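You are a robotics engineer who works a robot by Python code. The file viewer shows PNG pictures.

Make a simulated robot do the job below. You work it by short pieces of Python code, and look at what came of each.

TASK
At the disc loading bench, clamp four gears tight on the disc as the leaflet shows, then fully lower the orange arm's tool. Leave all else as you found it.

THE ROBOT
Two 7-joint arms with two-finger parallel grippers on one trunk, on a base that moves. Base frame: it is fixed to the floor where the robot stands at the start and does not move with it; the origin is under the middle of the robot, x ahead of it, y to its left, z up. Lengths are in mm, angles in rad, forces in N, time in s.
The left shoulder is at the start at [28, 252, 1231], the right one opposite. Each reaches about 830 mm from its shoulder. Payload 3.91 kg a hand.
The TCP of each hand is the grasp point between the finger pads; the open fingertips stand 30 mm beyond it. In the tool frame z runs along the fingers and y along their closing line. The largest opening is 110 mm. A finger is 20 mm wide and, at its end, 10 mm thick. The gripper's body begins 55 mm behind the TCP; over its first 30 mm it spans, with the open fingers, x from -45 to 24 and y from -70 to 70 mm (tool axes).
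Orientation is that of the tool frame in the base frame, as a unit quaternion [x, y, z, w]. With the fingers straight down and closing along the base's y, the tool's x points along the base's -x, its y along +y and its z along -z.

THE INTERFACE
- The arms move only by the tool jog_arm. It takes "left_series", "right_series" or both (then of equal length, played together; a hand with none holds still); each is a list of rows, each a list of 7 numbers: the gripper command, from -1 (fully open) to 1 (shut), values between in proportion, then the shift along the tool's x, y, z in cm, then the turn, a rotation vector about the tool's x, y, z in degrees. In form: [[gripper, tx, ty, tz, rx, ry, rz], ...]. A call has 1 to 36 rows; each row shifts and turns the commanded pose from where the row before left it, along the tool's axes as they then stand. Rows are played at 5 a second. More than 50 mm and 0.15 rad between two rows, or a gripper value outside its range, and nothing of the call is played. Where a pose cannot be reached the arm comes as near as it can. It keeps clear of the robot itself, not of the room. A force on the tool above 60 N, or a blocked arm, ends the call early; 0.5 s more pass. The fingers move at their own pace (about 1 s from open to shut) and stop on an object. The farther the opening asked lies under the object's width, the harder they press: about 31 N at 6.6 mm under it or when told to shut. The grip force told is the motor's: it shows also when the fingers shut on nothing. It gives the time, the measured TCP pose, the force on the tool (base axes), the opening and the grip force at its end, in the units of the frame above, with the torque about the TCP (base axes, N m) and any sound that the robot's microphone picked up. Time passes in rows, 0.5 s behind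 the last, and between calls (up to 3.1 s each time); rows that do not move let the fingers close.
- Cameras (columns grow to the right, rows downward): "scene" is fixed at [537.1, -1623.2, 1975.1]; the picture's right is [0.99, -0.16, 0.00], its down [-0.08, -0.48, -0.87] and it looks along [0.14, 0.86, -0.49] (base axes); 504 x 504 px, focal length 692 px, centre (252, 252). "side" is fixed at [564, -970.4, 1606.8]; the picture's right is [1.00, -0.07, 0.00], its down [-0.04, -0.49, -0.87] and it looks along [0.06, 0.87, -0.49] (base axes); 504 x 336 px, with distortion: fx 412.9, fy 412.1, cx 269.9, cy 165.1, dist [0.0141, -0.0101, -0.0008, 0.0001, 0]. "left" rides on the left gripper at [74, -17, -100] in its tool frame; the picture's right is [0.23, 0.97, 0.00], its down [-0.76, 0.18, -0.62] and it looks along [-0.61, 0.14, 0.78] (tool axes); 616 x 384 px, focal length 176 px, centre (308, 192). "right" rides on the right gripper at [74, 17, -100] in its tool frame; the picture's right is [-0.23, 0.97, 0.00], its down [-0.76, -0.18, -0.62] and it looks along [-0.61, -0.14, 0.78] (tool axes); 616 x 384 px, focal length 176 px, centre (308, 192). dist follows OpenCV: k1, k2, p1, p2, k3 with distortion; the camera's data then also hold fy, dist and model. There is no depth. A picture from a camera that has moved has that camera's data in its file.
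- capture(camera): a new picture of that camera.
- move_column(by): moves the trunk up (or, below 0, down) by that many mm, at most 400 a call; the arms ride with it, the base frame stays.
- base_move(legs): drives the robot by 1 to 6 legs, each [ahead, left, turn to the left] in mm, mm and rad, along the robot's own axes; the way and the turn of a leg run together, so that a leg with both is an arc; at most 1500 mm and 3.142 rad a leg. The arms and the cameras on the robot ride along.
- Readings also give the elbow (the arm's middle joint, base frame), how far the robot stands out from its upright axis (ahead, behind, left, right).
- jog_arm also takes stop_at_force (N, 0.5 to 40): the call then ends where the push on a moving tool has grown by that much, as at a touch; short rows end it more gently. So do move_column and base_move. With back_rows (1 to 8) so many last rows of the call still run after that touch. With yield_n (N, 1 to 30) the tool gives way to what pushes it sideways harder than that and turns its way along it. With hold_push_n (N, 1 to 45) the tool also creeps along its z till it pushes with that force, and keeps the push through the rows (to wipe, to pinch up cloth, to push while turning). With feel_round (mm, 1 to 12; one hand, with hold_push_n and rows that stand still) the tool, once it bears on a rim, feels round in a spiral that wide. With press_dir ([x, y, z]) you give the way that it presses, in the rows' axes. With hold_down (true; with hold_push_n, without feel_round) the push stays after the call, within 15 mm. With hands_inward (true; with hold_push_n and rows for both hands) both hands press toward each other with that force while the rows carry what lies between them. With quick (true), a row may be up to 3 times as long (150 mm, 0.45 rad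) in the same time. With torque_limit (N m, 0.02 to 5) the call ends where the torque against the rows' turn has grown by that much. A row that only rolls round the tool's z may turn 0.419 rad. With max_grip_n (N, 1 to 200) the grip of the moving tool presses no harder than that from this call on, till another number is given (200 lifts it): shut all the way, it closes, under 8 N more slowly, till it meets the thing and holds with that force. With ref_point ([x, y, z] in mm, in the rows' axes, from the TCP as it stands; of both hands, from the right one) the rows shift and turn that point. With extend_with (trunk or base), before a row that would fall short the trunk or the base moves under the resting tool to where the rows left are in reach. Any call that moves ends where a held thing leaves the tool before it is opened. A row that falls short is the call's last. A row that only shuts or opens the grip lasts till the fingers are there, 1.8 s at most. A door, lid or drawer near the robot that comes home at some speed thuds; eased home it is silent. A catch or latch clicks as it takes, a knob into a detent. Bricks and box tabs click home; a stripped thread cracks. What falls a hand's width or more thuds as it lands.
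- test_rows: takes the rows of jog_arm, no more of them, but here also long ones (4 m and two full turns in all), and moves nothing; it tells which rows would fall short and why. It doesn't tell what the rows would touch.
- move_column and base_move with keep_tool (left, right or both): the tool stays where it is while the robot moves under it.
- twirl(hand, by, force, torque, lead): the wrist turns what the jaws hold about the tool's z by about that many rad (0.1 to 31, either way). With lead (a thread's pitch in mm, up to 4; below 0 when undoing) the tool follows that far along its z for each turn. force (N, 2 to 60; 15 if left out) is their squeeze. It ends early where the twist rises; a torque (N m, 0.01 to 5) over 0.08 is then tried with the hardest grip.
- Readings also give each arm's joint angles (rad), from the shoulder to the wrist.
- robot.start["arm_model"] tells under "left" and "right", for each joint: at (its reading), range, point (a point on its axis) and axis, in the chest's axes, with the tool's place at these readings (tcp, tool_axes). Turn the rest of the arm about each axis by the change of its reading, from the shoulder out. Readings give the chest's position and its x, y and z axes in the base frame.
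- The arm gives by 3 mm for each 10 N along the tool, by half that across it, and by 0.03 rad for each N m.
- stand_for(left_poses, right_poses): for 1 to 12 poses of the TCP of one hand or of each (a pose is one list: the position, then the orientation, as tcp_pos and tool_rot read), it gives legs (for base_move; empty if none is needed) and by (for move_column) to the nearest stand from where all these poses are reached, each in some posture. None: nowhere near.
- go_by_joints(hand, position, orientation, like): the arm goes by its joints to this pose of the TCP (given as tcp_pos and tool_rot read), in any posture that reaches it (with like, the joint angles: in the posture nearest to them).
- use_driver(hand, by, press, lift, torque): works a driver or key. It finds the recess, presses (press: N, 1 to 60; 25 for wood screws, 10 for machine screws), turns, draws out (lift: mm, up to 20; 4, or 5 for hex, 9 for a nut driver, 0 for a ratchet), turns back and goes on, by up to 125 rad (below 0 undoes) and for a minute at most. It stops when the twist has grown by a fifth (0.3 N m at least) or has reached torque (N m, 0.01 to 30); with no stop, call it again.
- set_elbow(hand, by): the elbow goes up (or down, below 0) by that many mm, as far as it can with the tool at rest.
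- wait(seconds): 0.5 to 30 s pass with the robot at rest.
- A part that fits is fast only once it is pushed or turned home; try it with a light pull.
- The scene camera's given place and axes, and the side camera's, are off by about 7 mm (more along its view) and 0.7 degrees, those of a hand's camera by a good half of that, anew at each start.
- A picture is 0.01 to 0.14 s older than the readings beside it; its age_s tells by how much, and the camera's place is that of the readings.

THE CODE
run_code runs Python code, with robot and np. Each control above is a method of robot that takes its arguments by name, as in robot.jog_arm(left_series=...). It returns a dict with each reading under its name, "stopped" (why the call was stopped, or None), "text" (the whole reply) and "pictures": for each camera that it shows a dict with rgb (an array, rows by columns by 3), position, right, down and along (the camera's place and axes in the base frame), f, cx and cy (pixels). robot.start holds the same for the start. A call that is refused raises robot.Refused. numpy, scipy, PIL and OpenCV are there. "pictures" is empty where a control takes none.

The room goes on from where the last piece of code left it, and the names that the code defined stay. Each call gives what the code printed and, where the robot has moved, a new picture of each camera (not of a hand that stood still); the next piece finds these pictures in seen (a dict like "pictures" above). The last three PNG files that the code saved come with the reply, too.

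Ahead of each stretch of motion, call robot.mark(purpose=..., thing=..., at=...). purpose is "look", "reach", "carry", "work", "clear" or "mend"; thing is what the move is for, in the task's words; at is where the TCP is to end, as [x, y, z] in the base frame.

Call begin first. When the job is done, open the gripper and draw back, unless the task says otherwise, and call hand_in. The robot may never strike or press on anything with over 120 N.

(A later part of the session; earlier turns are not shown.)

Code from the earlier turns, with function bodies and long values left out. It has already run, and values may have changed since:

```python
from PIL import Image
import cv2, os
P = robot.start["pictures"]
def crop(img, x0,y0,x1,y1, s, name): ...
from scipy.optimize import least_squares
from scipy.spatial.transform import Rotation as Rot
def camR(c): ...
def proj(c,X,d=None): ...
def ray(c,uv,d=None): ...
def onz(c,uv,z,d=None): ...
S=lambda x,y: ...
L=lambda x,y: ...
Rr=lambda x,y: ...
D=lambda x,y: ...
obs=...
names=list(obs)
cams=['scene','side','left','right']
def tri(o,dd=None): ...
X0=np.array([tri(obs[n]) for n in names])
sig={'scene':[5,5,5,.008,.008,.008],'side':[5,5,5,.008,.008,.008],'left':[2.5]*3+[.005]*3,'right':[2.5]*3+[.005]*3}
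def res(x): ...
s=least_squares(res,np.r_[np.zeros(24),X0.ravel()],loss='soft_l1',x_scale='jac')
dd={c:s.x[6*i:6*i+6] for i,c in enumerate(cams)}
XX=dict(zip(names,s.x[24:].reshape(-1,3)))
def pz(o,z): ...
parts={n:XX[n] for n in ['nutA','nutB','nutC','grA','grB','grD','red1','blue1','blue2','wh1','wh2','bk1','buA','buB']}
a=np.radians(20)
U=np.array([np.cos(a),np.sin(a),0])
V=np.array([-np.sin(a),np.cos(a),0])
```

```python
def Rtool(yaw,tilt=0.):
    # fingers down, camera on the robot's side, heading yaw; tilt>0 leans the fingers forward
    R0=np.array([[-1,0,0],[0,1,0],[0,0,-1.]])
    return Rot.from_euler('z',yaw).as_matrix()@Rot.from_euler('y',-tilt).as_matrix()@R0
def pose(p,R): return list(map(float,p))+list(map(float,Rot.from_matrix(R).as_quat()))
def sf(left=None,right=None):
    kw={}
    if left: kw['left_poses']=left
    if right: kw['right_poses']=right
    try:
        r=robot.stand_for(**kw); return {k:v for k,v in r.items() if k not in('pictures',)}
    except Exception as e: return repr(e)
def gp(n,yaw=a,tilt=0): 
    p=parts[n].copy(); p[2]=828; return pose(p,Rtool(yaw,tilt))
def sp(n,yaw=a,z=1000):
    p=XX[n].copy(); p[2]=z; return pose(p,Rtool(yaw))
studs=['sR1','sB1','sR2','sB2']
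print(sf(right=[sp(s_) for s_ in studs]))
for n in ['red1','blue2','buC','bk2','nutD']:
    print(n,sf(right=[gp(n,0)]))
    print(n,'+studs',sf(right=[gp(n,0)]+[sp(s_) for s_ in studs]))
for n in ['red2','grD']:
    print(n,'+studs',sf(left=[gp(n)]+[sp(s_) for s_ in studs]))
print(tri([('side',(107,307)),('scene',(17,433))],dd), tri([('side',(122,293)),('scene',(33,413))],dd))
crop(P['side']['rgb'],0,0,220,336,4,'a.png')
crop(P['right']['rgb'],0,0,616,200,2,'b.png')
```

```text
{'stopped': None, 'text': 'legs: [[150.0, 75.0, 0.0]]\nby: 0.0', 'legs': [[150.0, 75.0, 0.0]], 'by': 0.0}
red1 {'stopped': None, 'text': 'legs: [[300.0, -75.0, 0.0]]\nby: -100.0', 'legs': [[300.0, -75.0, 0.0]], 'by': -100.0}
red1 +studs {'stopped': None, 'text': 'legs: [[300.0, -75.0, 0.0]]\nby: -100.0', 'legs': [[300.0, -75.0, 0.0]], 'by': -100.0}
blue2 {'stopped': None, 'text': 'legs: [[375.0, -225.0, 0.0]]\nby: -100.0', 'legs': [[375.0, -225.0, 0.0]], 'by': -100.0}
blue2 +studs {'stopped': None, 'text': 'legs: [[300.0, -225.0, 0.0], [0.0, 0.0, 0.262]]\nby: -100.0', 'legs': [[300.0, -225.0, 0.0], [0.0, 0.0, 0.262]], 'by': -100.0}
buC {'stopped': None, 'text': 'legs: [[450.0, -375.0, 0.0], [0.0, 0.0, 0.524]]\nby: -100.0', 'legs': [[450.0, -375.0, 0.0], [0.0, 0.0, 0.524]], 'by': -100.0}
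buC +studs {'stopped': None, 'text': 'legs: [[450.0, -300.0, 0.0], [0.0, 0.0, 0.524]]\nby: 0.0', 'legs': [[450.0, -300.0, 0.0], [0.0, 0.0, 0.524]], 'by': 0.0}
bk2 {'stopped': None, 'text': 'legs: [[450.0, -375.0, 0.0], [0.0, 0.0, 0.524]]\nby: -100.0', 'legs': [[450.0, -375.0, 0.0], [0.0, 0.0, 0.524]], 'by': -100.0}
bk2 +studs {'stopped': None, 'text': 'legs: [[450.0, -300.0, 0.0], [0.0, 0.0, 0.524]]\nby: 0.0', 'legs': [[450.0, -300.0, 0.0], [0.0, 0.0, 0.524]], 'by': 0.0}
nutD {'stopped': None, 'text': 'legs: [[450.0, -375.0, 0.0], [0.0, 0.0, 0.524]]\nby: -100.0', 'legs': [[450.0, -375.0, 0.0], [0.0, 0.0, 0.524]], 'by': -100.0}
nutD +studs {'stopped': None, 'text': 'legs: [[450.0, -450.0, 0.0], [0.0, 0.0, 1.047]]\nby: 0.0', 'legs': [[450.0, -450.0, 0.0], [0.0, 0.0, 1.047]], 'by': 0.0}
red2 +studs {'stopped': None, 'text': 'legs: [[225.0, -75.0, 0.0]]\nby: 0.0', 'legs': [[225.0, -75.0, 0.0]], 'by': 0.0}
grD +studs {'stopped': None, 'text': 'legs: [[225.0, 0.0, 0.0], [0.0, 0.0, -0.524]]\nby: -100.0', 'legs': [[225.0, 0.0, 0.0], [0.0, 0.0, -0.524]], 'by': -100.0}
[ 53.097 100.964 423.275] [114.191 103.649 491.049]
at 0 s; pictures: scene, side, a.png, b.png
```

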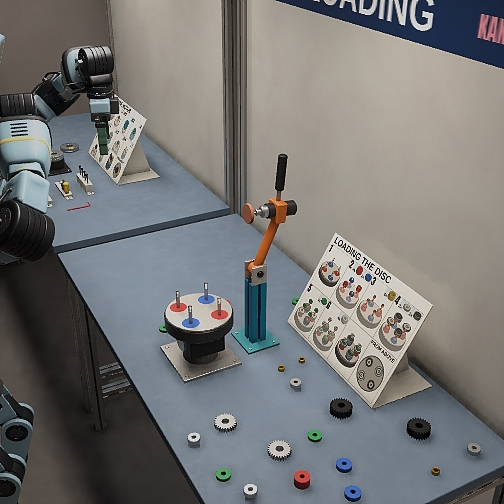

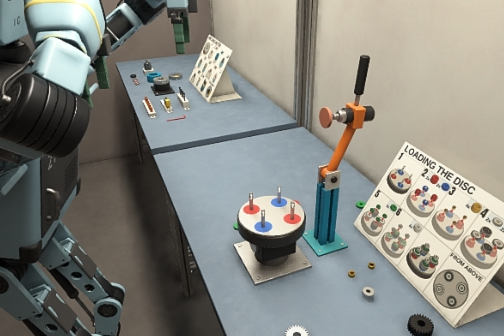

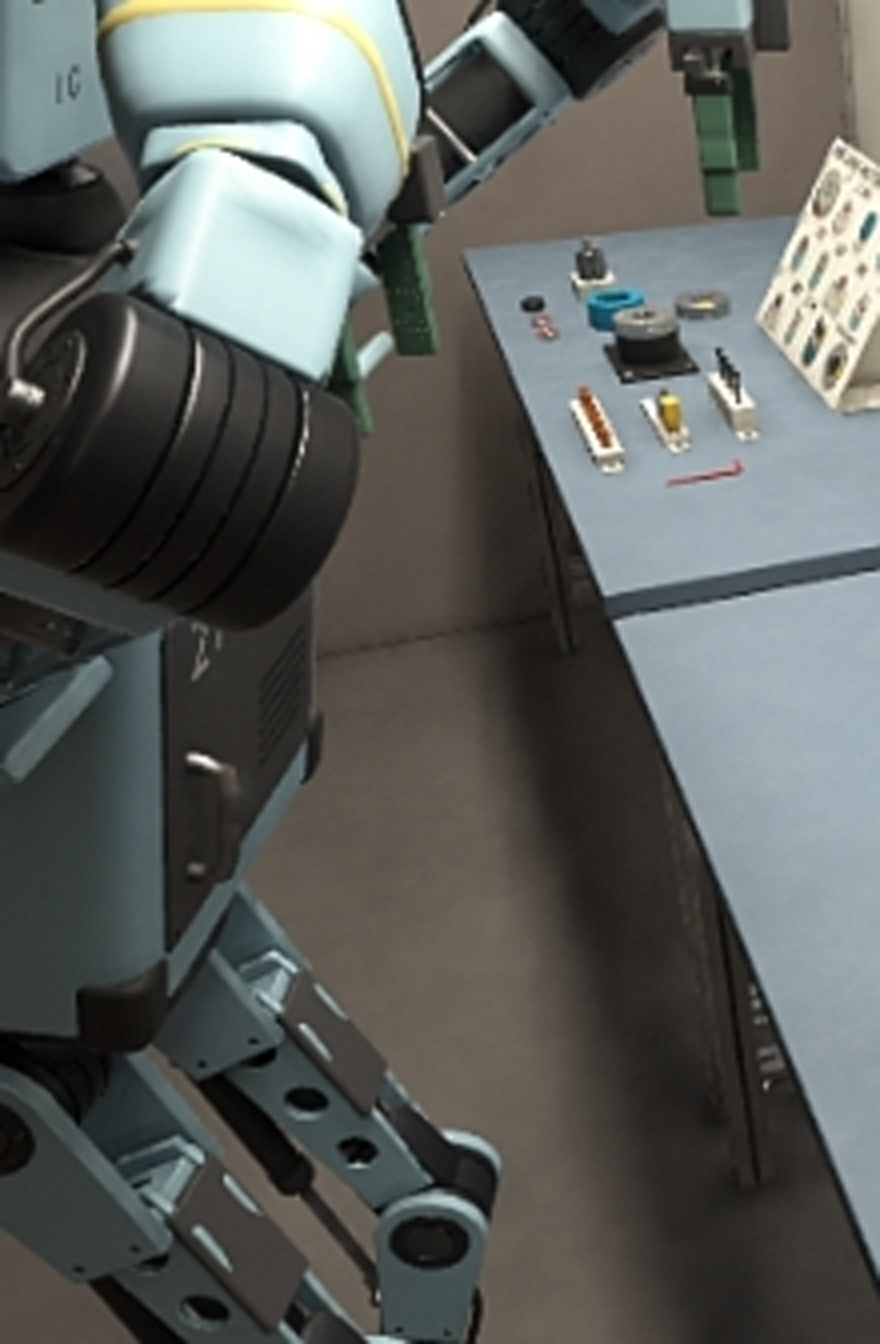

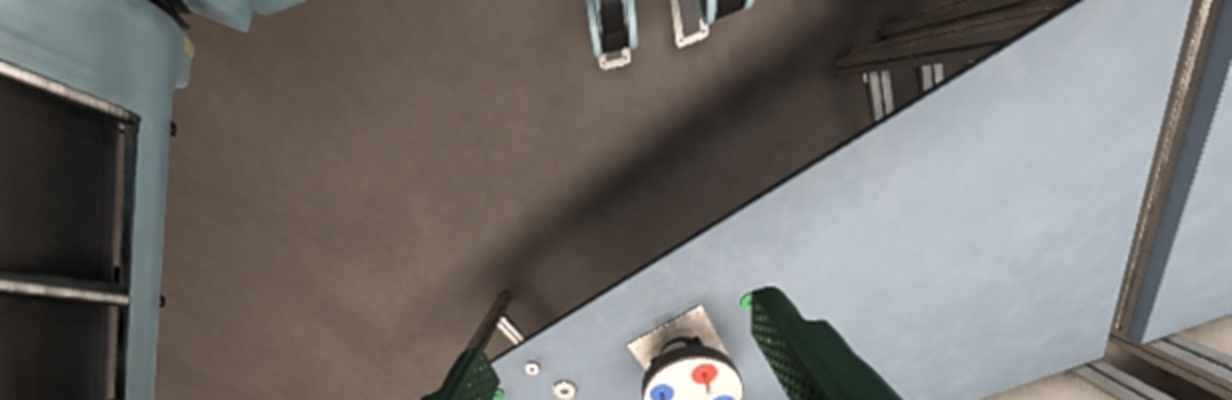

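```python
def sym(uvn,uvf):
    f=lambda q:np.r_[proj(P['side'],[q[0],-q[1],q[2]],dd['side'])[0]-uvn,proj(P['side'],[q[0],q[1],q[2]],dd['side'])[0]-uvf]
    s=least_squares(f,[100,100,900]); return s.x.round(),s.fun.round(1)
print(sym((167/4,952/4),(308/4,742/4)))
print(sym((135/4,1040/4),(318/4,770/4)))
for uv in [(235/4,830/4),(500/4,1180/4),(315/4,600/4),(162/4,635/4)]:
    p,v=ray(P['side'],uv,dd['side'])
    print(uv,[ (p+v*(y-p[1])/v[1]).round() for y in (-130,0,110)])
AM=robot.start['arm_model']
def fk(hand,q,chp,chR,full=False):
    m=AM[hand]; R=np.eye(3); t=np.zeros(3); pts=[];axs=[]
    for i in range(7):
        p=np.array(m['point'][i]); ax=np.array(m['axis'][i]); ax=ax/np.linalg.norm(ax)
        pts.append(chp+chR@(R@p+t)); axs.append(chR@R@ax)
        Ri=Rot.from_rotvec(ax*(q[i]-m['at'][i])).as_matrix()
        t=R@(p-Ri@p)+t; R=R@Ri
    T=np.array(m['tool_axes']).T
    pos=chp+chR@(R@np.array(m['tcp'])+t); Rt=chR@R@T
    return (pos,Rt,np.array(pts),np.array(axs)) if full else (pos,Rt)
st=robot.start
chp=np.array(st['chest position']); chR=np.array(st['chest axes']).T
for h in ('left','right'):
    o=fk(h,st[h+'_joint angles'],chp,chR,True); print(o[0],o[1],o[2],sep='\n')
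```

```text
(array([ 49., 126., 934.]), array([ 0.7,  0.4, -0.8, -0.5]))
(array([ 32., 159., 890.]), array([ 1.4,  0.9, -1.8, -1.1]))
(58.75, 207.5) [array([ 113., -130., 1028.]), array([ 44.,   0., 940.]), array([-14., 110., 864.])]
(125.0, 295.0) [array([ 217., -130.,  725.]), array([164.,   0., 590.]), array([119., 110., 476.])]
(78.75, 150.0) [array([ 194., -130., 1181.]), array([ 138.,    0., 1116.]), array([  90.,  110., 1061.])]
(40.5, 158.75) [array([ 107., -130., 1162.]), array([  37.,    0., 1094.]), array([ -23.,  110., 1036.])]
[ 413.113  127.921 1370.357]
[[-1.    -0.001 -0.   ]
 [-0.001  1.     0.001]
 [ 0.     0.001 -1.   ]]
[[  28.376  181.4   1231.644]
 [  28.376  251.4   1231.644]
 [ 102.154  294.092 1283.579]
 [ 282.225  366.871 1415.662]
 [ 338.369  301.379 1471.579]
 [ 413.189  127.789 1560.385]
 [ 413.229  127.856 1505.353]]
[ 261.843 -145.705 1338.068]
[[-1.    -0.001  0.   ]
 [-0.001  1.    -0.002]
 [-0.    -0.002 -1.   ]]
[[  28.376 -182.6   1231.644]
 [  28.376 -252.6   1231.644]
 [ 102.196 -307.821 1270.015]
 [ 280.587 -414.815 1379.045]
 [ 289.989 -332.322 1439.567]
 [ 261.774 -145.23  1528.094]
 [ 261.759 -145.368 1473.087]]
at 0 s; pictures: none, as the robot has not moved
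```

```python
def cur(r,hand):
    return np.array(r[hand+'_tcp_pos'],float), Rot.from_quat(r[hand+'_tool_rot']).as_matrix()
def row(g,p0,R0,p1,R1):
    return [float(g)]+list(map(float,R0.T@(np.array(p1)-p0)/10))+list(map(float,np.degrees(Rot.from_matrix(R0.T@R1).as_rotvec())))
p0,R0=cur(st,'right')
for x in (600,630,660,690,720,760,800):
    r=robot.test_rows(right_series=[row(-1,p0,R0,[x,-252,828],Rtool(0))])
    print(x,r['text'])
print({k:v for k,v in r.items()})
```

```text
600 every row is in reach
630 every row is in reach
660 right hand would fall short: row 1 (row 1: joint 7 at its end (1 is at the shoulder); short by 29.0 mm and 0.0 rad; the last pose is in reach with the trunk moved by -150.0 mm; with extend_with the robot looks for a place from which the rows are in reach)
690 right hand would fall short: row 1 (row 1: joint 7 at its end (1 is at the shoulder); short by 65.0 mm and 0.0 rad; the last pose is in reach with the trunk moved by -100.0 mm; with extend_with the robot looks for a place from which the rows are in reach)
720 right hand would fall short: row 1 (row 1: joint 7 at its end (1 is at the shoulder); short by 99.0 mm and 0.0 rad; the last pose is in reach with the trunk moved by -200.0 mm; with extend_with the robot looks for a place from which the rows are in reach)
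760 right hand would fall short: row 1 (row 1: joint 7 at its end (1 is at the shoulder); short by 144.0 mm and 0.0 rad; no clear posture reaches the last pose from here; it does with the base 100.0 mm ahead and 0.0 to the left and the trunk moved by -150.0; with extend_with the robot looks for a place from which the rows are in reach)
800 right hand would fall short: row 1 (row 1: the arm is stretched; short by 191.0 mm and 0.0 rad; no clear posture reaches the last pose from here; it does with the base 200.0 mm ahead and 0.0 to the left and the trunk moved by -150.0; with extend_with the robot looks for a place from which the rows are in reach)
{'stopped': None, 'text': 'right hand would fall short: row 1 (row 1: the arm is stretched; short by 191.0 mm and 0.0 rad; no clear posture reaches the last pose from here; it does with the base 200.0 mm ahead and 0.0 to the left and the trunk moved by -150.0; with extend_with the robot looks for a place from which the rows are in reach)', 'right hand would fall short': 'row 1 (row 1: the arm is stretched; short by 191.0 mm and 0.0 rad; no clear posture reaches the last pose from here; it does with the base 200.0 mm ahead and 0.0 to the left and the trunk moved by -150.0; with extend_with the robot looks for a place from which the rows are in reach)', 'pictures': {}}
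at 0 s; pictures: scene, side
```

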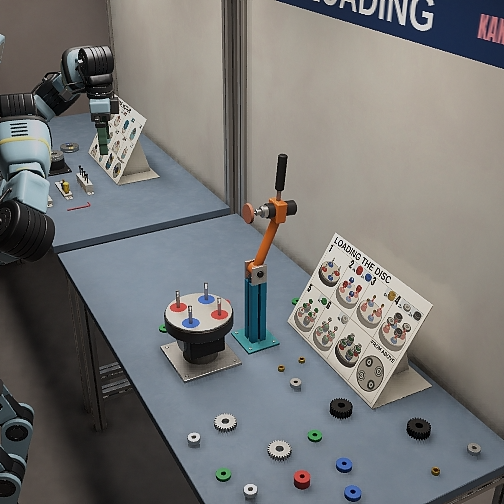

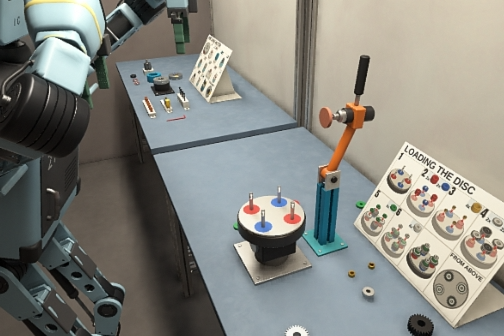

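```python
import re
for z in (828,700,600):
  for x in (670,680,700,710,730,740,750,770,790):
    r=robot.test_rows(right_series=[row(-1,p0,R0,[x,-252,z],Rtool(0))])
    print(z,x,r['text'].split('rad;')[-1].split('; with ext')[0])
```

```text
828 670  the last pose is in reach with the trunk moved by -50.0 mm
828 680  the last pose is in reach with the trunk moved by -100.0 mm
828 700  the last pose is in reach with the trunk moved by -100.0 mm
828 710  the last pose is in reach with the trunk moved by -150.0 mm
828 730  the last pose is in reach with the trunk moved by -250.0 mm
828 740  the last pose is in reach with the trunk moved by -300.0 mm
828 750  no clear posture reaches the last pose from here; it does with the base 100.0 mm ahead and 0.0 to the left and the trunk moved by -150.0
828 770  no clear posture reaches the last pose from here; it does with the base 100.0 mm ahead and 0.0 to the left and the trunk moved by -300.0
828 790  no clear posture reaches the last pose from here; it does with the base 100.0 mm ahead and 0.0 to the left and the trunk moved by -300.0
700 670  the last pose is in reach with the trunk moved by -250.0 mm
700 680  the last pose is in reach with the trunk moved by -250.0 mm
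700 700  the last pose is in reach with the trunk moved by -300.0 mm
700 710  the last pose is in reach with the trunk moved by -200.0 mm
700 730  the last pose is in reach with the trunk moved by -300.0 mm
700 740  the last pose is in reach with the trunk moved by -300.0 mm
700 750  the last pose is in reach with the trunk moved by -350.0 mm
700 770  the last pose is in reach with the trunk moved by -400.0 mm
700 790  no clear posture reaches the last pose from here; it does with the base 100.0 mm ahead and 0.0 to the left and the trunk moved by -300.0
600 670  the last pose is in reach with the trunk moved by -300.0 mm
600 680  the last pose is in reach with the trunk moved by -300.0 mm
600 700  the last pose is in reach with the trunk moved by -350.0 mm
600 710  the last pose is in reach with the trunk moved by -350.0 mm
600 730  the last pose is in reach with the trunk moved by -400.0 mm
600 740  the last pose is in reach with the trunk moved by -450.0 mm
600 750  the last pose is in reach with the trunk moved by -350.0 mm
600 770  the last pose is in reach with the trunk moved by -400.0 mm
600 790  the last pose is in reach with the trunk moved by -450.0 mm
at 0 s; pictures: scene, side
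```

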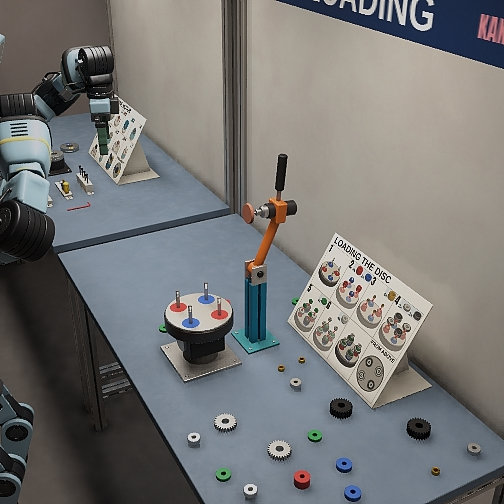

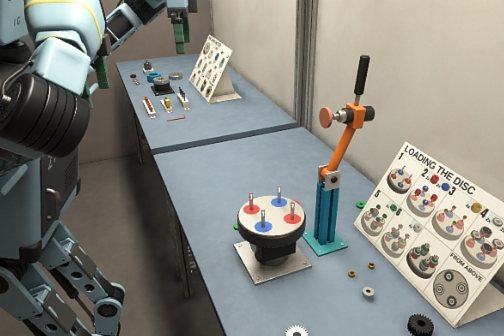

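```python
robot.mark(purpose="reach",thing="red spacer",at=[811.8,-564.2,828])
r=robot.move_column(by=-100)
print(r['text'])
```

```text
t: 1.8
left_tcp_pos: [412.0, 128.9, 1270.3]
left_tool_rot: [0.0, 1.0, 0.001, 0.001]
left_wrist_force: [-0.1, -0.2, -0.5]
left_moment: [-0.02, -0.01, -0.03]
left_width: 110.2
left_gripper_force: 0.1
left_joint angles: [2.724, 0.478, -1.398, 1.545, -0.941, 2.012, -1.873]
left_elbow: [308.5, 379.4, 1311.3]
right_tcp_pos: [298.1, -145.7, 1195.6]
right_tool_rot: [0.0, 0.997, 0.001, -0.074]
right_wrist_force: [0.3, 0.6, -0.4]
right_moment: [0.0, -0.03, 0.03]
right_width: 109.9
right_gripper_force: 0.0
right_joint angles: [2.396, 0.579, -1.021, 2.044, -0.763, 2.012, -1.365]
right_elbow: [336.9, -413.2, 1228.1]
trunk travel left (down, up): [-384.0, 130.0]
robot x, y, heading: [0.7, -0.8, -0.0]
stands out: [458.0, 297.0, 450.0, 488.0]
chest position: [50.2, -0.3, 1127.8]
chest axes: [[0.881, 0.0, -0.4731], [0.0, 1.0, -0.0001], [0.4731, 0.0, 0.881]]
the right hand was carried 37.0 mm aside
at 2 s; pictures: scene, right, left, side
```

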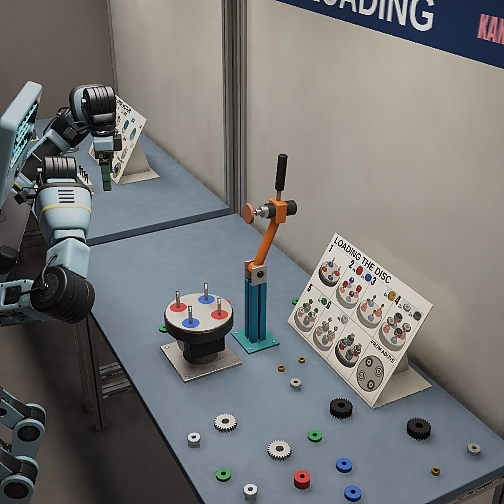

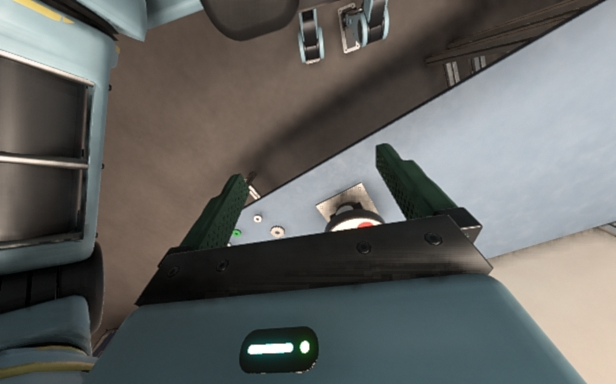

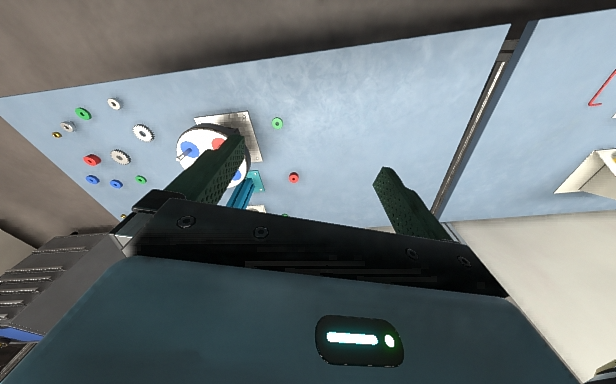

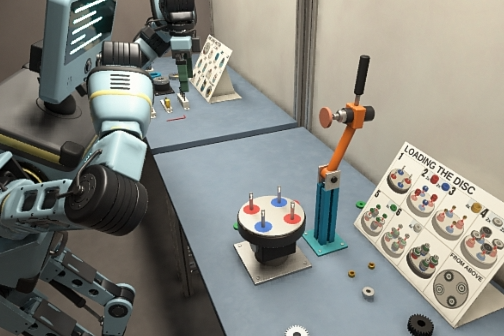

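```python
LAST=r
chp1=np.array(r['chest position'])-np.array([0.7,-0.8,0]); chR1=np.array(r['chest axes']).T
def chest_at(u,v,h):
    Rz=Rot.from_euler('z',h).as_matrix(); b=u*U+v*V
    return b+Rz@chp1, Rz@chR1
def ik(hand,p,R,chp,chR,q0,marg=0.03):
    lo,hi=np.array(AM[hand]['range']).T
    def f(q):
        pp,RR=fk(hand,q,chp,chR)
        return np.r_[pp-p,200*Rot.from_matrix(RR@R.T).as_rotvec(),0.3*(q-q0)]
    s=least_squares(f,np.clip(q0,lo+marg+1e-3,hi-marg-1e-3),bounds=(lo+marg,hi-marg),max_nfev=60)
    return s.x,np.linalg.norm(s.fun[:6])
qn={'right':np.array([1.7,0.6,-0.9,1.3,-0.8,1.6,-1.3]),'left':np.array([1.7,0.6,-0.9,1.3,-0.8,1.6,-1.3])}
for uv in [(112,20),(85,100),(40,70)]:
    p,v=ray(P['side'],uv,dd['side']); print(uv,[ (p+v*(y-p[1])/v[1]).round() for y in (-130,0,130)])
def evalstand(u,v,h,lst):
    c,C=chest_at(u,v,h)
    for hand,n,yaw in lst:
        p=(parts[n] if n in parts else XX[n]).copy(); p[2]=828 if n in parts else 1060
        q,e=ik(hand,p,Rtool(a+yaw),c,C,qn[hand])
        o=fk(hand,q,c,C,True)
        print(hand,n,round(e,1),q.round(2),'elb',round(o[2][3]@U),round(o[2][3]@V),round(o[2][3][2]),'d',round(np.linalg.norm(o[2][5]-o[2][1])))
evalstand(240,-470,a,[('right',n,0) for n in ['red1','blue1','blue2','buA','buB','buC','buD','wh1','wh2','bk1','bk2','grA','grB','nutA','nutB','nutC','nutD']+studs]+[('left',n,0) for n in ['red2','grC','grD']+studs])
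```

```text
(112, 20) [array([ 319., -130., 1458.]), array([ 281.,    0., 1435.]), array([ 244.,  130., 1412.])]
(85, 100) [array([ 233., -130., 1298.]), array([ 183.,    0., 1251.]), array([ 132.,  130., 1203.])]
(40, 70) [array([ 160., -130., 1364.]), array([  98.,    0., 1326.]), array([  36.,  130., 1289.])]
right red1 0.0 [ 1.38  1.4  -1.23  2.38 -1.89  1.42 -2.15] elb 379 -1044 1072 d 294
right blue1 0.0 [ 1.53  1.16 -1.25  2.01 -1.83  1.5  -2.33] elb 448 -1016 1046 d 395
right blue2 0.0 [ 1.44  1.38 -1.19  2.02 -1.78  1.41 -2.51] elb 387 -1043 1074 d 393
right buA 0.0 [ 1.85  0.15 -1.59  1.49 -1.78  1.5  -1.79] elb 633 -742 1046 d 511
right buB 0.0 [ 1.88  0.04 -1.61  1.14 -1.71  1.45 -2.03] elb 635 -704 1058 d 572
right buC 0.0 [ 1.8   0.84 -1.41  1.03 -1.7   1.45 -2.96] elb 543 -950 1059 d 587
right buD 22.3 [ 2.56  1.86 -2.45  2.48 -1.9   1.46 -2.44] elb 250 -1046 1061 d 265
right wh1 0.0 [ 1.58  0.53 -1.56  2.47 -2.02  1.75 -1.25] elb 575 -864 978 d 270
right wh2 0.0 [ 1.47  1.06 -1.32  2.41 -1.96  1.6  -1.83] elb 469 -997 1020 d 285
right bk1 0.0 [ 1.77  0.64 -1.45  1.63 -1.81  1.52 -2.17] elb 580 -897 1040 d 484
right bk2 0.0 [ 1.87  0.55 -1.5   0.86 -1.67  1.44 -2.83] elb 600 -871 1062 d 606
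right grA 82.5 [ 2.36  0.77 -2.54  2.48 -1.75  0.96 -1.57] elb 553 -942 1167 d 265
right grB 0.0 [ 1.61  0.92 -1.35  2.07 -1.88  1.57 -2.02] elb 512 -969 1026 d 378
right nutA 49.0 [ 2.43 -0.09 -2.31  2.48 -1.76  0.81 -0.7 ] elb 622 -669 1219 d 265
right nutB 57.1 [ 2.47  1.44 -2.54  2.48 -1.8   1.22 -2.11] elb 372 -1049 1119 d 265
right nutC 0.0 [ 1.8   0.37 -1.54  1.68 -1.82  1.53 -1.84] elb 617 -815 1037 d 473
right nutD 53.7 [ 1.94  0.54 -1.71  0.59 -1.57  1.23 -2.97] elb 604 -869 1077 d 630
right sR1 9.6 [ 2.61 -0.37 -1.57  1.45 -1.04  1.41 -1.36] elb 562 -573 1275 d 520
right sB1 0.0 [ 2.26 -0.21 -1.31  1.74 -1.34  1.75 -1.14] elb 619 -623 1188 d 459
right sR2 0.0 [ 2.24 -0.17 -1.34  1.53 -1.4   1.78 -1.4 ] elb 624 -637 1182 d 503
right sB2 7.7 [ 2.48 -0.37 -1.57  1.22 -1.15  1.54 -1.55] elb 580 -573 1240 d 559
left red2 0.0 [ 1.61  1.08 -1.28  1.79 -1.8   1.5  -2.45] elb 475 62 1045 d 447
left grC 6.8 [ 0.71  1.46 -0.6   2.48 -1.93  1.44 -2.16] elb 343 111 1070 d 265
left grD 1.2 [ 1.91  0.24 -1.6   0.4  -1.57  1.41 -2.97] elb 634 -169 1067 d 639
left sR1 8.5 [ 1.99  0.87 -0.89  2.48 -1.06  1.98 -1.43] elb 540 22 1119 d 265
left sB1 0.0 [ 2.05  0.55 -1.    2.44 -1.13  1.93 -1.18] elb 604 -65 1130 d 278
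left sR2 0.0 [ 2.02  0.58 -1.07  2.2  -1.3   1.98 -1.48] elb 600 -57 1121 d 346
left sB2 0.0 [ 2.01  0.86 -1.02  2.27 -1.26  1.98 -1.69] elb 543 19 1120 d 326
at 2 s; pictures: none, as the robot has not moved
```

```python
def leg_to(r,u,v,h):
    x,y,th=r['robot x, y, heading']; 
    # finer heading from the chest axes
    ya=np.array(r['chest axes'])[1]; th=np.arctan2(-ya[0],ya[1])
    d=(u*U+v*V)[:2]-np.array([x,y]); dth=h-th
    ang=-(th+dth/2); c,s_=np.cos(ang),np.sin(ang)
    l=np.array([c*d[0]-s_*d[1],s_*d[0]+c*d[1]])/np.sinc(dth/2/np.pi)
    return [float(l[0]),float(l[1]),float(dth)]
lg=leg_to(LAST,95,-380,a); print(lg)
robot.mark(purpose="reach",thing="red spacer",at=[811.8,-564.2,828])
r=robot.base_move(legs=[lg]); LAST=r
print(r['text']); print(r['pictures'].keys())
```

```text
[159.8026736648013, -358.63899286505955, 0.3490658503988659]
t: 5.6
left_tcp_pos: [558.8, -58.7, 1269.9]
left_tool_rot: [-0.175, 0.984, 0.0, -0.001]
left_wrist_force: [0.3, 1.0, 0.5]
left_moment: [0.0, -0.01, 0.02]
left_width: 110.2
left_gripper_force: 0.0
left_joint angles: [2.723, 0.478, -1.398, 1.546, -0.941, 2.012, -1.874]
left_elbow: [378.5, 139.6, 1310.1]
right_tcp_pos: [547.0, -352.6, 1196.2]
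right_tool_rot: [-0.174, 0.982, -0.012, -0.074]
right_wrist_force: [-0.6, 1.1, -0.2]
right_moment: [-0.02, 0.02, -0.01]
right_width: 109.9
right_gripper_force: 0.0
right_joint angles: [2.395, 0.578, -1.023, 2.044, -0.763, 2.011, -1.365]
right_elbow: [673.8, -590.3, 1227.4]
trunk travel left (down, up): [-384.0, 131.0]
robot x, y, heading: [215.4, -321.5, 0.357]
stands out: [459.0, 297.0, 451.0, 487.0]
chest position: [262.5, -303.9, 1129.3]
chest axes: [[0.8267, 0.3043, -0.4733], [-0.3458, 0.9383, -0.0007], [0.4439, 0.1642, 0.8809]]
dict_keys([])
at 6 s; pictures: scene, right, left, side
```

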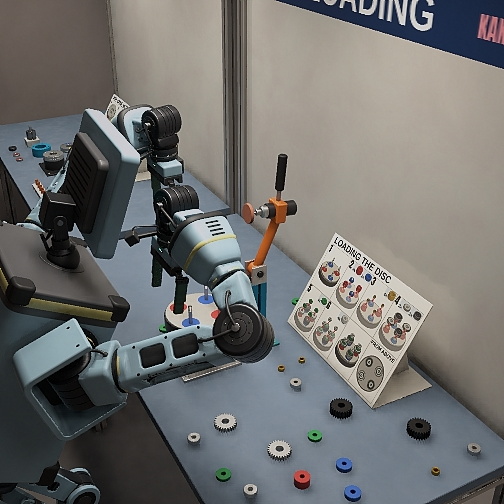

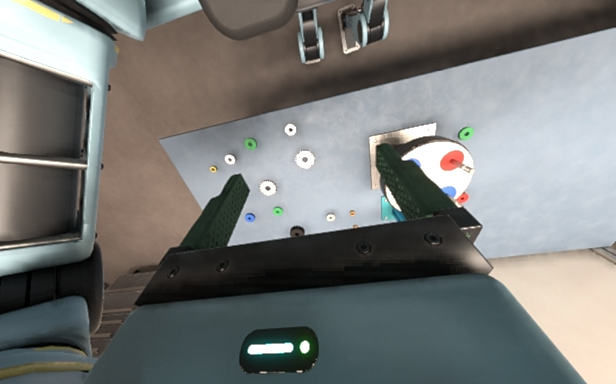

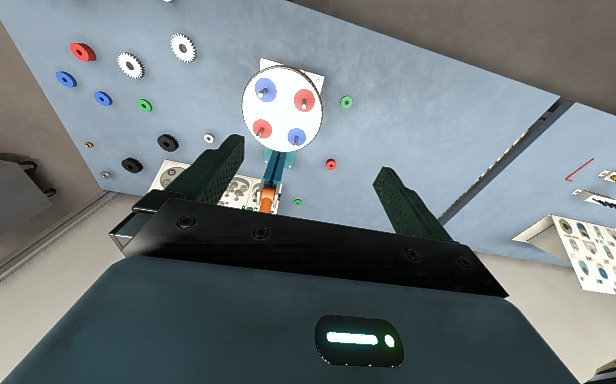

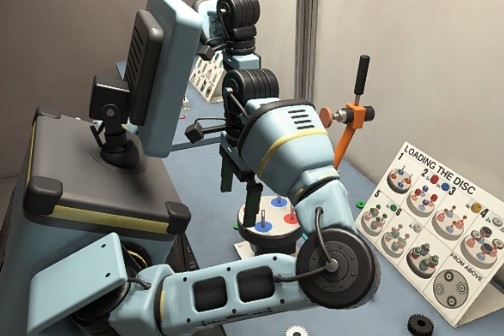

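```python
import copy
from scipy.ndimage import map_coordinates, gaussian_filter
SH=[]  # stored shots: dict(cam, c, obs)
def addshot(cam,c):
    SH.append(dict(cam=cam,c=c,obs={})); return len(SH)-1
for k in cams: addshot(k,P[k])
for k in ('left','right'): addshot(k,seen[k])
# mount corrections: translation in camera axes, rotation in camera axes
CAL={k:np.r_[camR(P[k])@dd[k][:3],dd[k][3:]] for k in cams}
def dof(cam,c,cal=None):
    k=CAL[cam] if cal is None else cal
    return np.r_[camR(c).T@k[:3],k[3:]]
def rect(cam,c,ctr,half=40,sc=5):
    n=int(2*half*sc); g=(np.arange(n)+.5)/sc-half
    # up = +U, right = -V
    A,B=np.meshgrid(g,g); X=np.array(ctr)+A.reshape(-1,1)*(-V)+B.reshape(-1,1)*(-U)
    uv=proj(c,X,dof(cam,c))-0.5
    return cv2.remap(np.ascontiguousarray(c['rgb']),uv[:,0].reshape(n,n).astype('f4'),uv[:,1].reshape(n,n).astype('f4'),cv2.INTER_CUBIC)
def mosaic(ims,ncol,name):
    while len(ims)%ncol: ims.append(np.zeros_like(ims[0]))
    Image.fromarray(np.vstack([np.hstack(ims[i:i+ncol]) for i in range(0,len(ims),ncol)])).save(name)
def lab(im,t,cross=True):
    im=im.copy(); cv2.putText(im,t,(3,14),0,0.5,(255,255,0),1); n=im.shape[0]//2
    if cross: cv2.drawMarker(im,(n,n),(255,0,255),0,8,1)
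    return im
for i,nm in ((4,'a.png'),(5,'b.png')):
    s_=SH[i]; mosaic([lab(rect(s_['cam'],s_['c'],p,40,2.5),n) for n,p in list(sorted(parts.items()))+[(n,XX[n]) for n in studs]],6,nm)
crop(seen['left']['rgb'],140,50,360,225,6,'c.png')
```

```text
at 6 s; pictures: a.png, b.png, c.png
```

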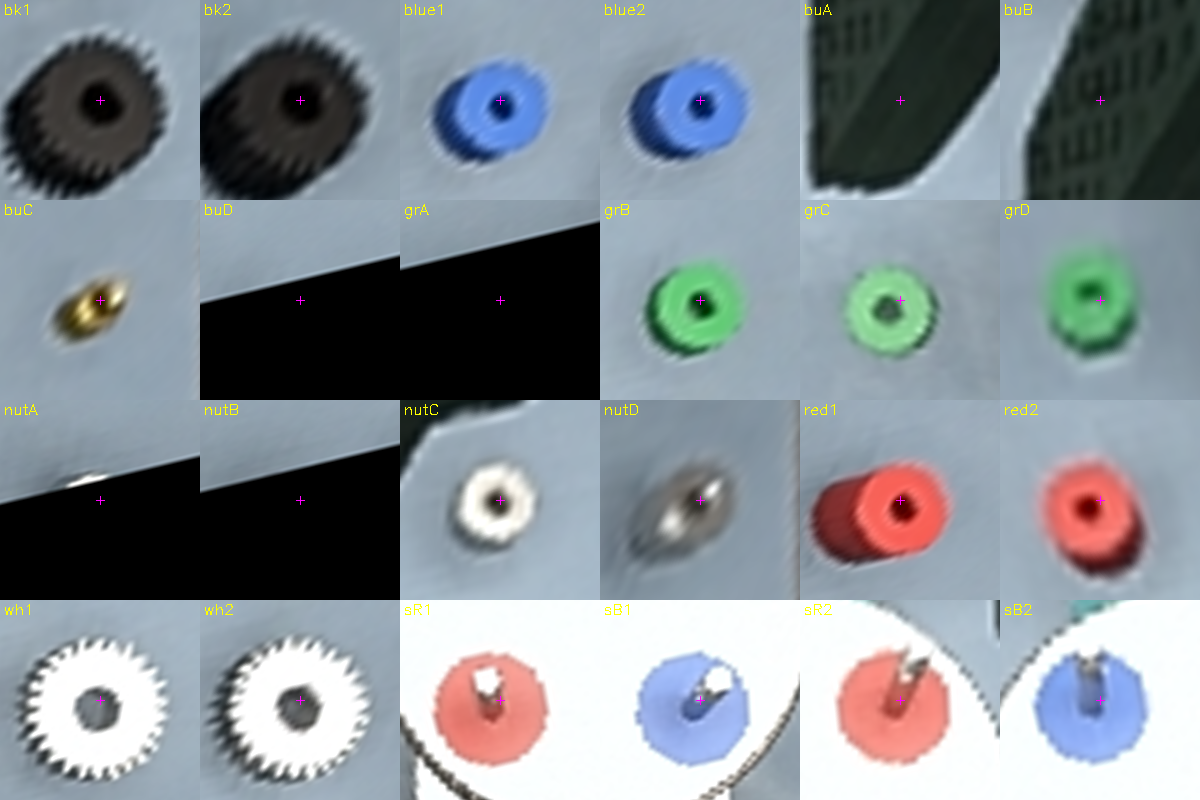

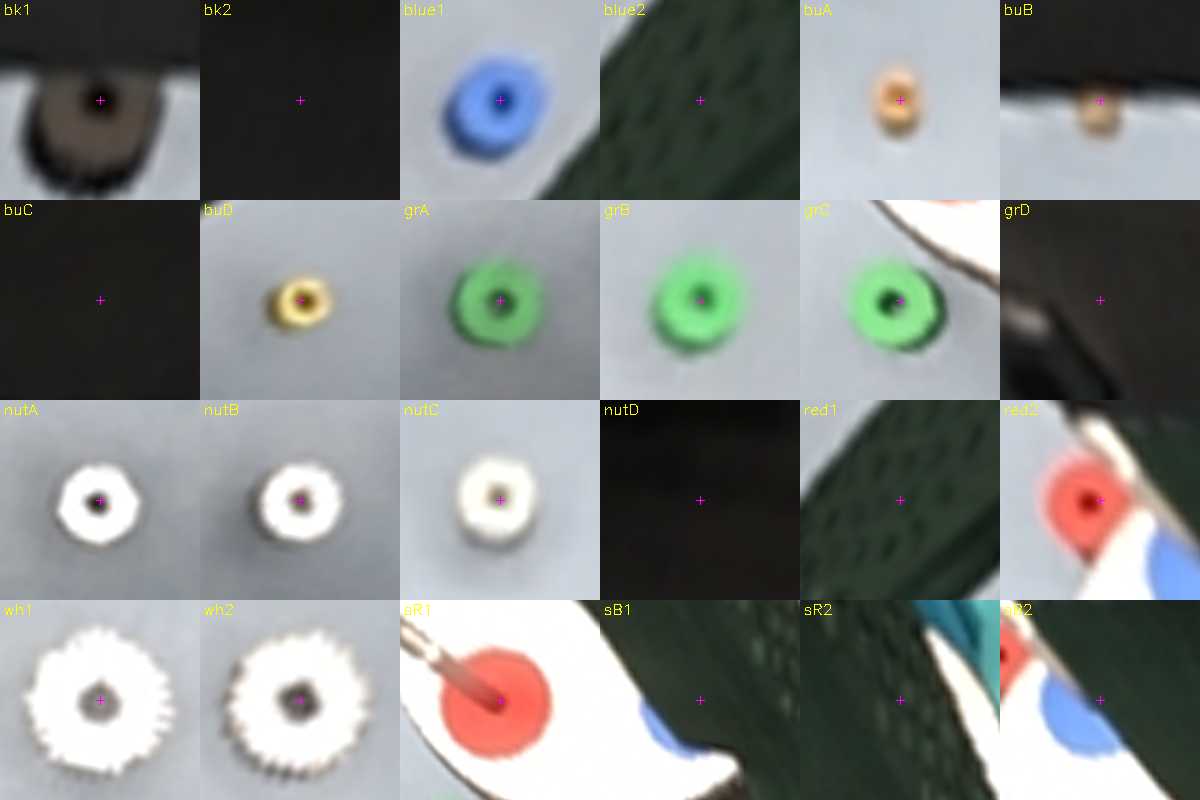

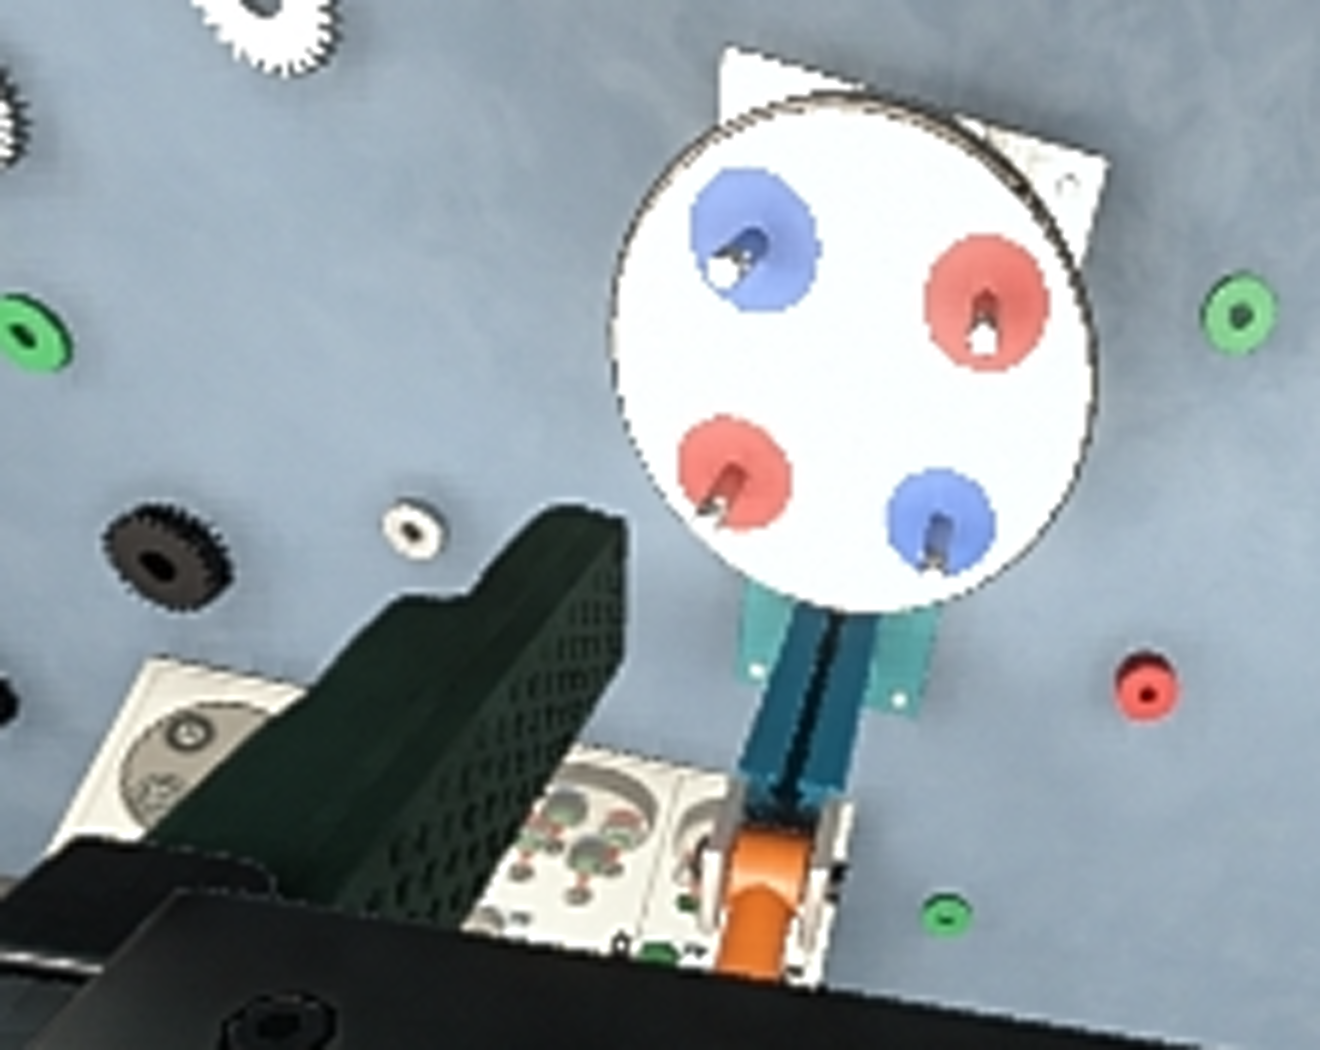

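```python
def sample(cam,c,X,img=None):
    uv=proj(c,X.reshape(-1,3),dof(cam,c))-0.5
    im=c['rgb'].astype(float) if img is None else img
    if 'spl' not in c:
        from scipy.ndimage import spline_filter
        c['spl']=[spline_filter(im[...,k],3) for k in range(3)]
    out=np.stack([map_coordinates(c['spl'][k],[uv[:,1],uv[:,0]],order=3,prefilter=False,mode='nearest') for k in range(3)],-1)
    return out.reshape(X.shape[:-1]+(3,))
def fitcirc(cam,c,ctr,radii,search=7,ex=None,ey=None,keep=None,win=None):
    """circle(s) in the plane through ctr spanned by ex,ey"""
    ctr=np.array(ctr,float); ex=-V if ex is None else ex; ey=U if ey is None else ey
    dist=(ctr-c['position'])@c['along']; px=dist/c['f']
    h=max(0.5*px,0.3); th=np.linspace(0,2*np.pi,72,endpoint=False)
    if keep is not None: th=th[keep(th)]
    dirs=np.cos(th)[:,None]*ex+np.sin(th)[:,None]*ey
    if search>0:
        g=np.arange(-search,search+.01,max(0.5,search/10)); A,B=np.meshgrid(g,g); C=ctr+A.reshape(-1,1)*ex+B.reshape(-1,1)*ey
        sc=0
        for R in radii:
            d=np.linalg.norm(sample(cam,c,C[:,None]+dirs*(R+1.5*h))-sample(cam,c,C[:,None]+dirs*(R-1.5*h)),axis=-1)
            sc=sc+np.sqrt(d).mean(1)*np.sqrt(R)
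        ctr=C[np.argmax(sc)]
    rad=list(radii); win=max(1.2*px,1.2) if win is None else win
    for it in range(3):
        E=[]
        for j,R in enumerate(rad):
            t=np.linspace(-win,win,25); 
            d=np.linalg.norm(sample(cam,c,ctr+dirs[:,None]*(R+t+h)[None,:,None])-sample(cam,c,ctr+dirs[:,None]*(R+t-h)[None,:,None]),axis=-1)
            k=d.argmax(1); ok=(k>0)&(k<24)&(d.max(1)>8)
            for i in np.where(ok)[0]: E.append((j,(R+t[k[i]])*np.cos(th[i]),(R+t[k[i]])*np.sin(th[i])))
        E=np.array(E)
        if len(E)<10: return None
        J=E[:,0].astype(int)
        f=lambda x:np.r_[np.hypot(E[:,1]-x[0],E[:,2]-x[1])-x[2:][J],0.3*(x[2:]-radii)]
        s=least_squares(f,np.r_[0,0,rad],loss='cauchy',f_scale=max(0.25*px,0.2))
        ctr=ctr+s.x[0]*ex+s.x[1]*ey; rad=list(s.x[2:])
    return ctr,np.array(rad),float(np.median(np.abs(s.fun))),len(E)/(len(th)*len(radii))
RAD={'red':[18,5.3],'blu':[18,5.3],'gr':[17,5.3],'wh':[8.5],'bk':[8.5],'nut':[15.5,4.8],'bu':[8.3],'s':[22.5]}
def cls(n):
    for k in ('red','blu','gr','wh','bk','nut','bu','s'):
        if n.startswith(k): return k
PT={n:p.copy() for n,p in parts.items()}; PT.update({n:XX[n].copy() for n in studs})
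def measure(i,nms,search=7,show=None,half=35,sc=3,pr=True):
    s_=SH[i]; ims=[]
    for n in nms:
        o=fitcirc(s_['cam'],s_['c'],PT[n],RAD[cls(n)],search)
        if o is None: print(n,'none'); continue
        s_['obs'][n]=proj(s_['c'],o[0],dof(s_['cam'],s_['c']))[0]
        if pr: print(i,n,(o[0]-PT[n])[:2].round(2),o[1].round(2),round(o[2],2),round(o[3],2))
        im=rect(s_['cam'],s_['c'],o[0],half,sc).copy()
        for R in o[1]: cv2.circle(im,(int((half*sc-.5)*16),)*2,int(R*sc*16),(255,0,255),1,cv2.LINE_AA,4)
        ims.append(lab(im,f'{i} {n}',False))
    if show: mosaic(ims,min(6,len(ims)),show)
    return ims
ims=measure(4,['bk1','bk2','blue1','blue2','grB','grC','grD','nutC','red1','red2','wh1','wh2']+studs)
ims+=measure(5,['blue1','buA','buD','grA','grB','grC','nutA','nutB','nutC','wh1','wh2','sR1'])
mosaic(ims,6,'a.png')
ims=measure(0,['bk1','bk2','blue1','blue2','grA','grB','nutA','nutB','nutC','nutD','red1','wh1','wh2','buA','buB','buC']+studs,search=4)
ims+=measure(1,['bk1','nutC','buA','buB']+studs,search=4)
mosaic(ims,6,'b.png')
ims=measure(2,['blue1','blue2','grA','grB','grC','nutA','nutB','red1','red2','wh1','wh2','buD','sB1'],search=5)
ims+=measure(3,['blue1','blue2','grB','nutA','nutC','red1','wh1','wh2']+studs,search=4)
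mosaic(ims,6,'c.png')
```

```text
4 bk1 [-1.41 -1.  ] [8.56] 0.34 1.0
4 bk2 [-0.71 -1.27] [8.56] 0.36 1.0
4 blue1 [-2.47 -1.75] [18.29  5.  ] 0.29 1.0
4 blue2 [-2.31 -1.68] [18.16  5.05] 0.27 1.0
4 grB [-2.27 -1.09] [17.16  5.24] 0.34 0.96
4 grC [-5.51  3.01] [16.02  5.76] 0.29 1.0
4 grD [1.72 5.21] [16.37  3.94] 0.74 0.97
4 nutC [-1.61  0.4 ] [14.36  4.89] 0.34 1.0
4 red1 [-3.23 -2.28] [17.83  5.13] 0.25 0.99
4 red2 [-5.   3.2] [18.04  4.72] 0.35 0.99
4 wh1 [-3.9  -0.37] [8.95] 0.25 1.0
4 wh2 [-3.41 -0.69] [8.79] 0.26 1.0
4 sR1 [-4.79  2.13] [22.71] 0.21 1.0
4 sB1 [-4.51  1.32] [22.56] 0.23 1.0
4 sR2 [-3.7  1.2] [22.62] 0.24 0.99
4 sB2 [-4.03  2.08] [22.46] 0.32 1.0
5 blue1 [-0.23 -1.  ] [17.41  4.34] 0.34 0.98
5 buA [-1.14  0.13] [6.65] 0.35 0.88
5 buD [-2.45  0.46] [6.83] 0.34 0.97
5 grA [-1.3  -0.75] [16.02  5.72] 0.29 0.99
5 grB [ 0.67 -0.44] [16.16  4.77] 0.4 0.95
5 grC [-2.68  2.52] [16.74  5.19] 0.26 0.93
5 nutA [-1.81  0.16] [15.23  4.19] 0.27 1.0
5 nutB [-0.85 -0.77] [15.19  4.54] 0.3 1.0
5 nutC [0.74 1.13] [15.29  3.86] 0.26 1.0
5 wh1 [-1.56 -0.27] [7.9] 0.27 1.0
5 wh2 [-1.16 -0.11] [7.75] 0.33 1.0
5 sR1 [-1.87  1.07] [22.3] 0.21 0.99
0 bk1 [ 0.79 -0.  ] [8.88] 0.24 1.0
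0 bk2 [0.57 0.58] [9.02] 0.21 1.0
0 blue1 [ 0.33 -0.52] [17.8   5.04] 0.22 1.0
0 blue2 [ 0.58 -0.25] [17.99  5.46] 0.23 0.98
0 grA [ 0.05 -0.43] [16.73  5.47] 0.24 1.0
0 grB [0.49 0.72] [17.03  5.44] 0.25 0.98
0 nutA [-0.14 -0.45] [14.58  5.12] 0.26 1.0
0 nutB [ 0.29 -0.36] [14.51  5.51] 0.22 1.0
0 nutC [1.36 0.22] [14.76  4.78] 0.51 1.0
0 nutD [0.97 0.89] [14.78  5.13] 0.46 1.0
0 red1 [ 0.4  -0.91] [17.79  5.36] 0.23 0.99
0 wh1 [ 0.34 -0.91] [9.05] 0.24 1.0
0 wh2 [0.2  0.06] [9.19] 0.22 1.0
0 buA [-0.13 -2.07] [6.92] 0.5 0.99
0 buB [ 2.09 -2.9 ] [7.14] 0.58 0.9
0 buC [ 1.39 -1.9 ] [7.56] 0.44 0.85
0 sR1 [ 0.17 -2.5 ] [22.57] 0.27 0.9
0 sB1 [ 0.03 -1.33] [22.74] 0.39 0.99
0 sR2 [-0.17 -0.82] [22.62] 0.27 0.97
0 sB2 [ 0.53 -2.27] [22.76] 0.28 0.97
1 bk1 [ 0.15 -0.3 ] [8.87] 0.22 1.0
1 nutC [ 0.52 -0.13] [14.33  5.27] 0.32 1.0
1 buA [-2.29 -2.58] [8.33] 0.71 0.82
1 buB [-0.53 -2.59] [7.27] 0.44 0.86
1 sR1 [-0.04 -1.46] [22.74] 0.25 0.93
1 sB1 [-0.13 -0.84] [22.78] 0.26 0.96
1 sR2 [-0.11 -0.74] [22.65] 0.26 0.97
1 sB2 [ 0.14 -1.57] [22.65] 0.28 0.97
2 blue1 [ 2.99 -2.2 ] [18.2  5.2] 0.43 0.97
2 blue2 [ 2.96 -1.61] [18.63  4.79] 0.43 0.99
2 grA [1.05 0.1 ] [17.43  5.38] 0.41 0.86
2 grB [ 2.92 -2.48] [17.31  3.95] 0.45 0.94
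2 grC [ 0.73 -0.18] [15.56  5.65] 0.36 0.99
2 nutA [0.57 0.22] [14.49  5.12] 0.65 1.0
2 nutB [ 1.27 -0.84] [14.47  4.99] 0.64 1.0
2 red1 [ 1.16 -1.9 ] [17.67  4.62] 0.43 0.99
2 red2 [ 0.5  -0.64] [17.76  4.27] 0.43 0.97
2 wh1 [ 1.51 -0.59] [8.35] 0.37 1.0
2 wh2 [ 2.06 -0.65] [8.68] 0.4 1.0
2 buD [-1.42  0.24] [7.91] 0.47 0.97
2 sB1 [0.4 0.1] [22.37] 0.33 0.99
3 blue1 [-6.13  2.91] [19.33  8.16] 0.7 0.69
3 blue2 [ 2.84 -2.3 ] [17.65  5.82] 0.69 0.83
3 grB [-4.68  2.36] [17.7   6.51] 0.56 0.74
3 nutA [ 1.27 -0.1 ] [14.77  4.56] 0.42 1.0
3 nutC [ 4.04 -0.32] [13.34  5.52] 0.71 0.84
3 red1 [ 3.51 -2.66] [17.89  5.52] 1.03 0.85
3 wh1 [ 2.49 -0.8 ] [7.72] 0.47 1.0
3 wh2 [ 2.51 -0.81] [7.61] 0.06 1.0
3 sR1 [-0.35  0.51] [21.81] 0.34 1.0
3 sB1 [0.41 0.25] [21.71] 0.35 0.96
3 sR2 [1.14 0.05] [21.77] 0.37 1.0
3 sB2 [0.95 0.03] [22.16] 0.38 0.97
at 6 s; pictures: a.png, b.png, c.png
```

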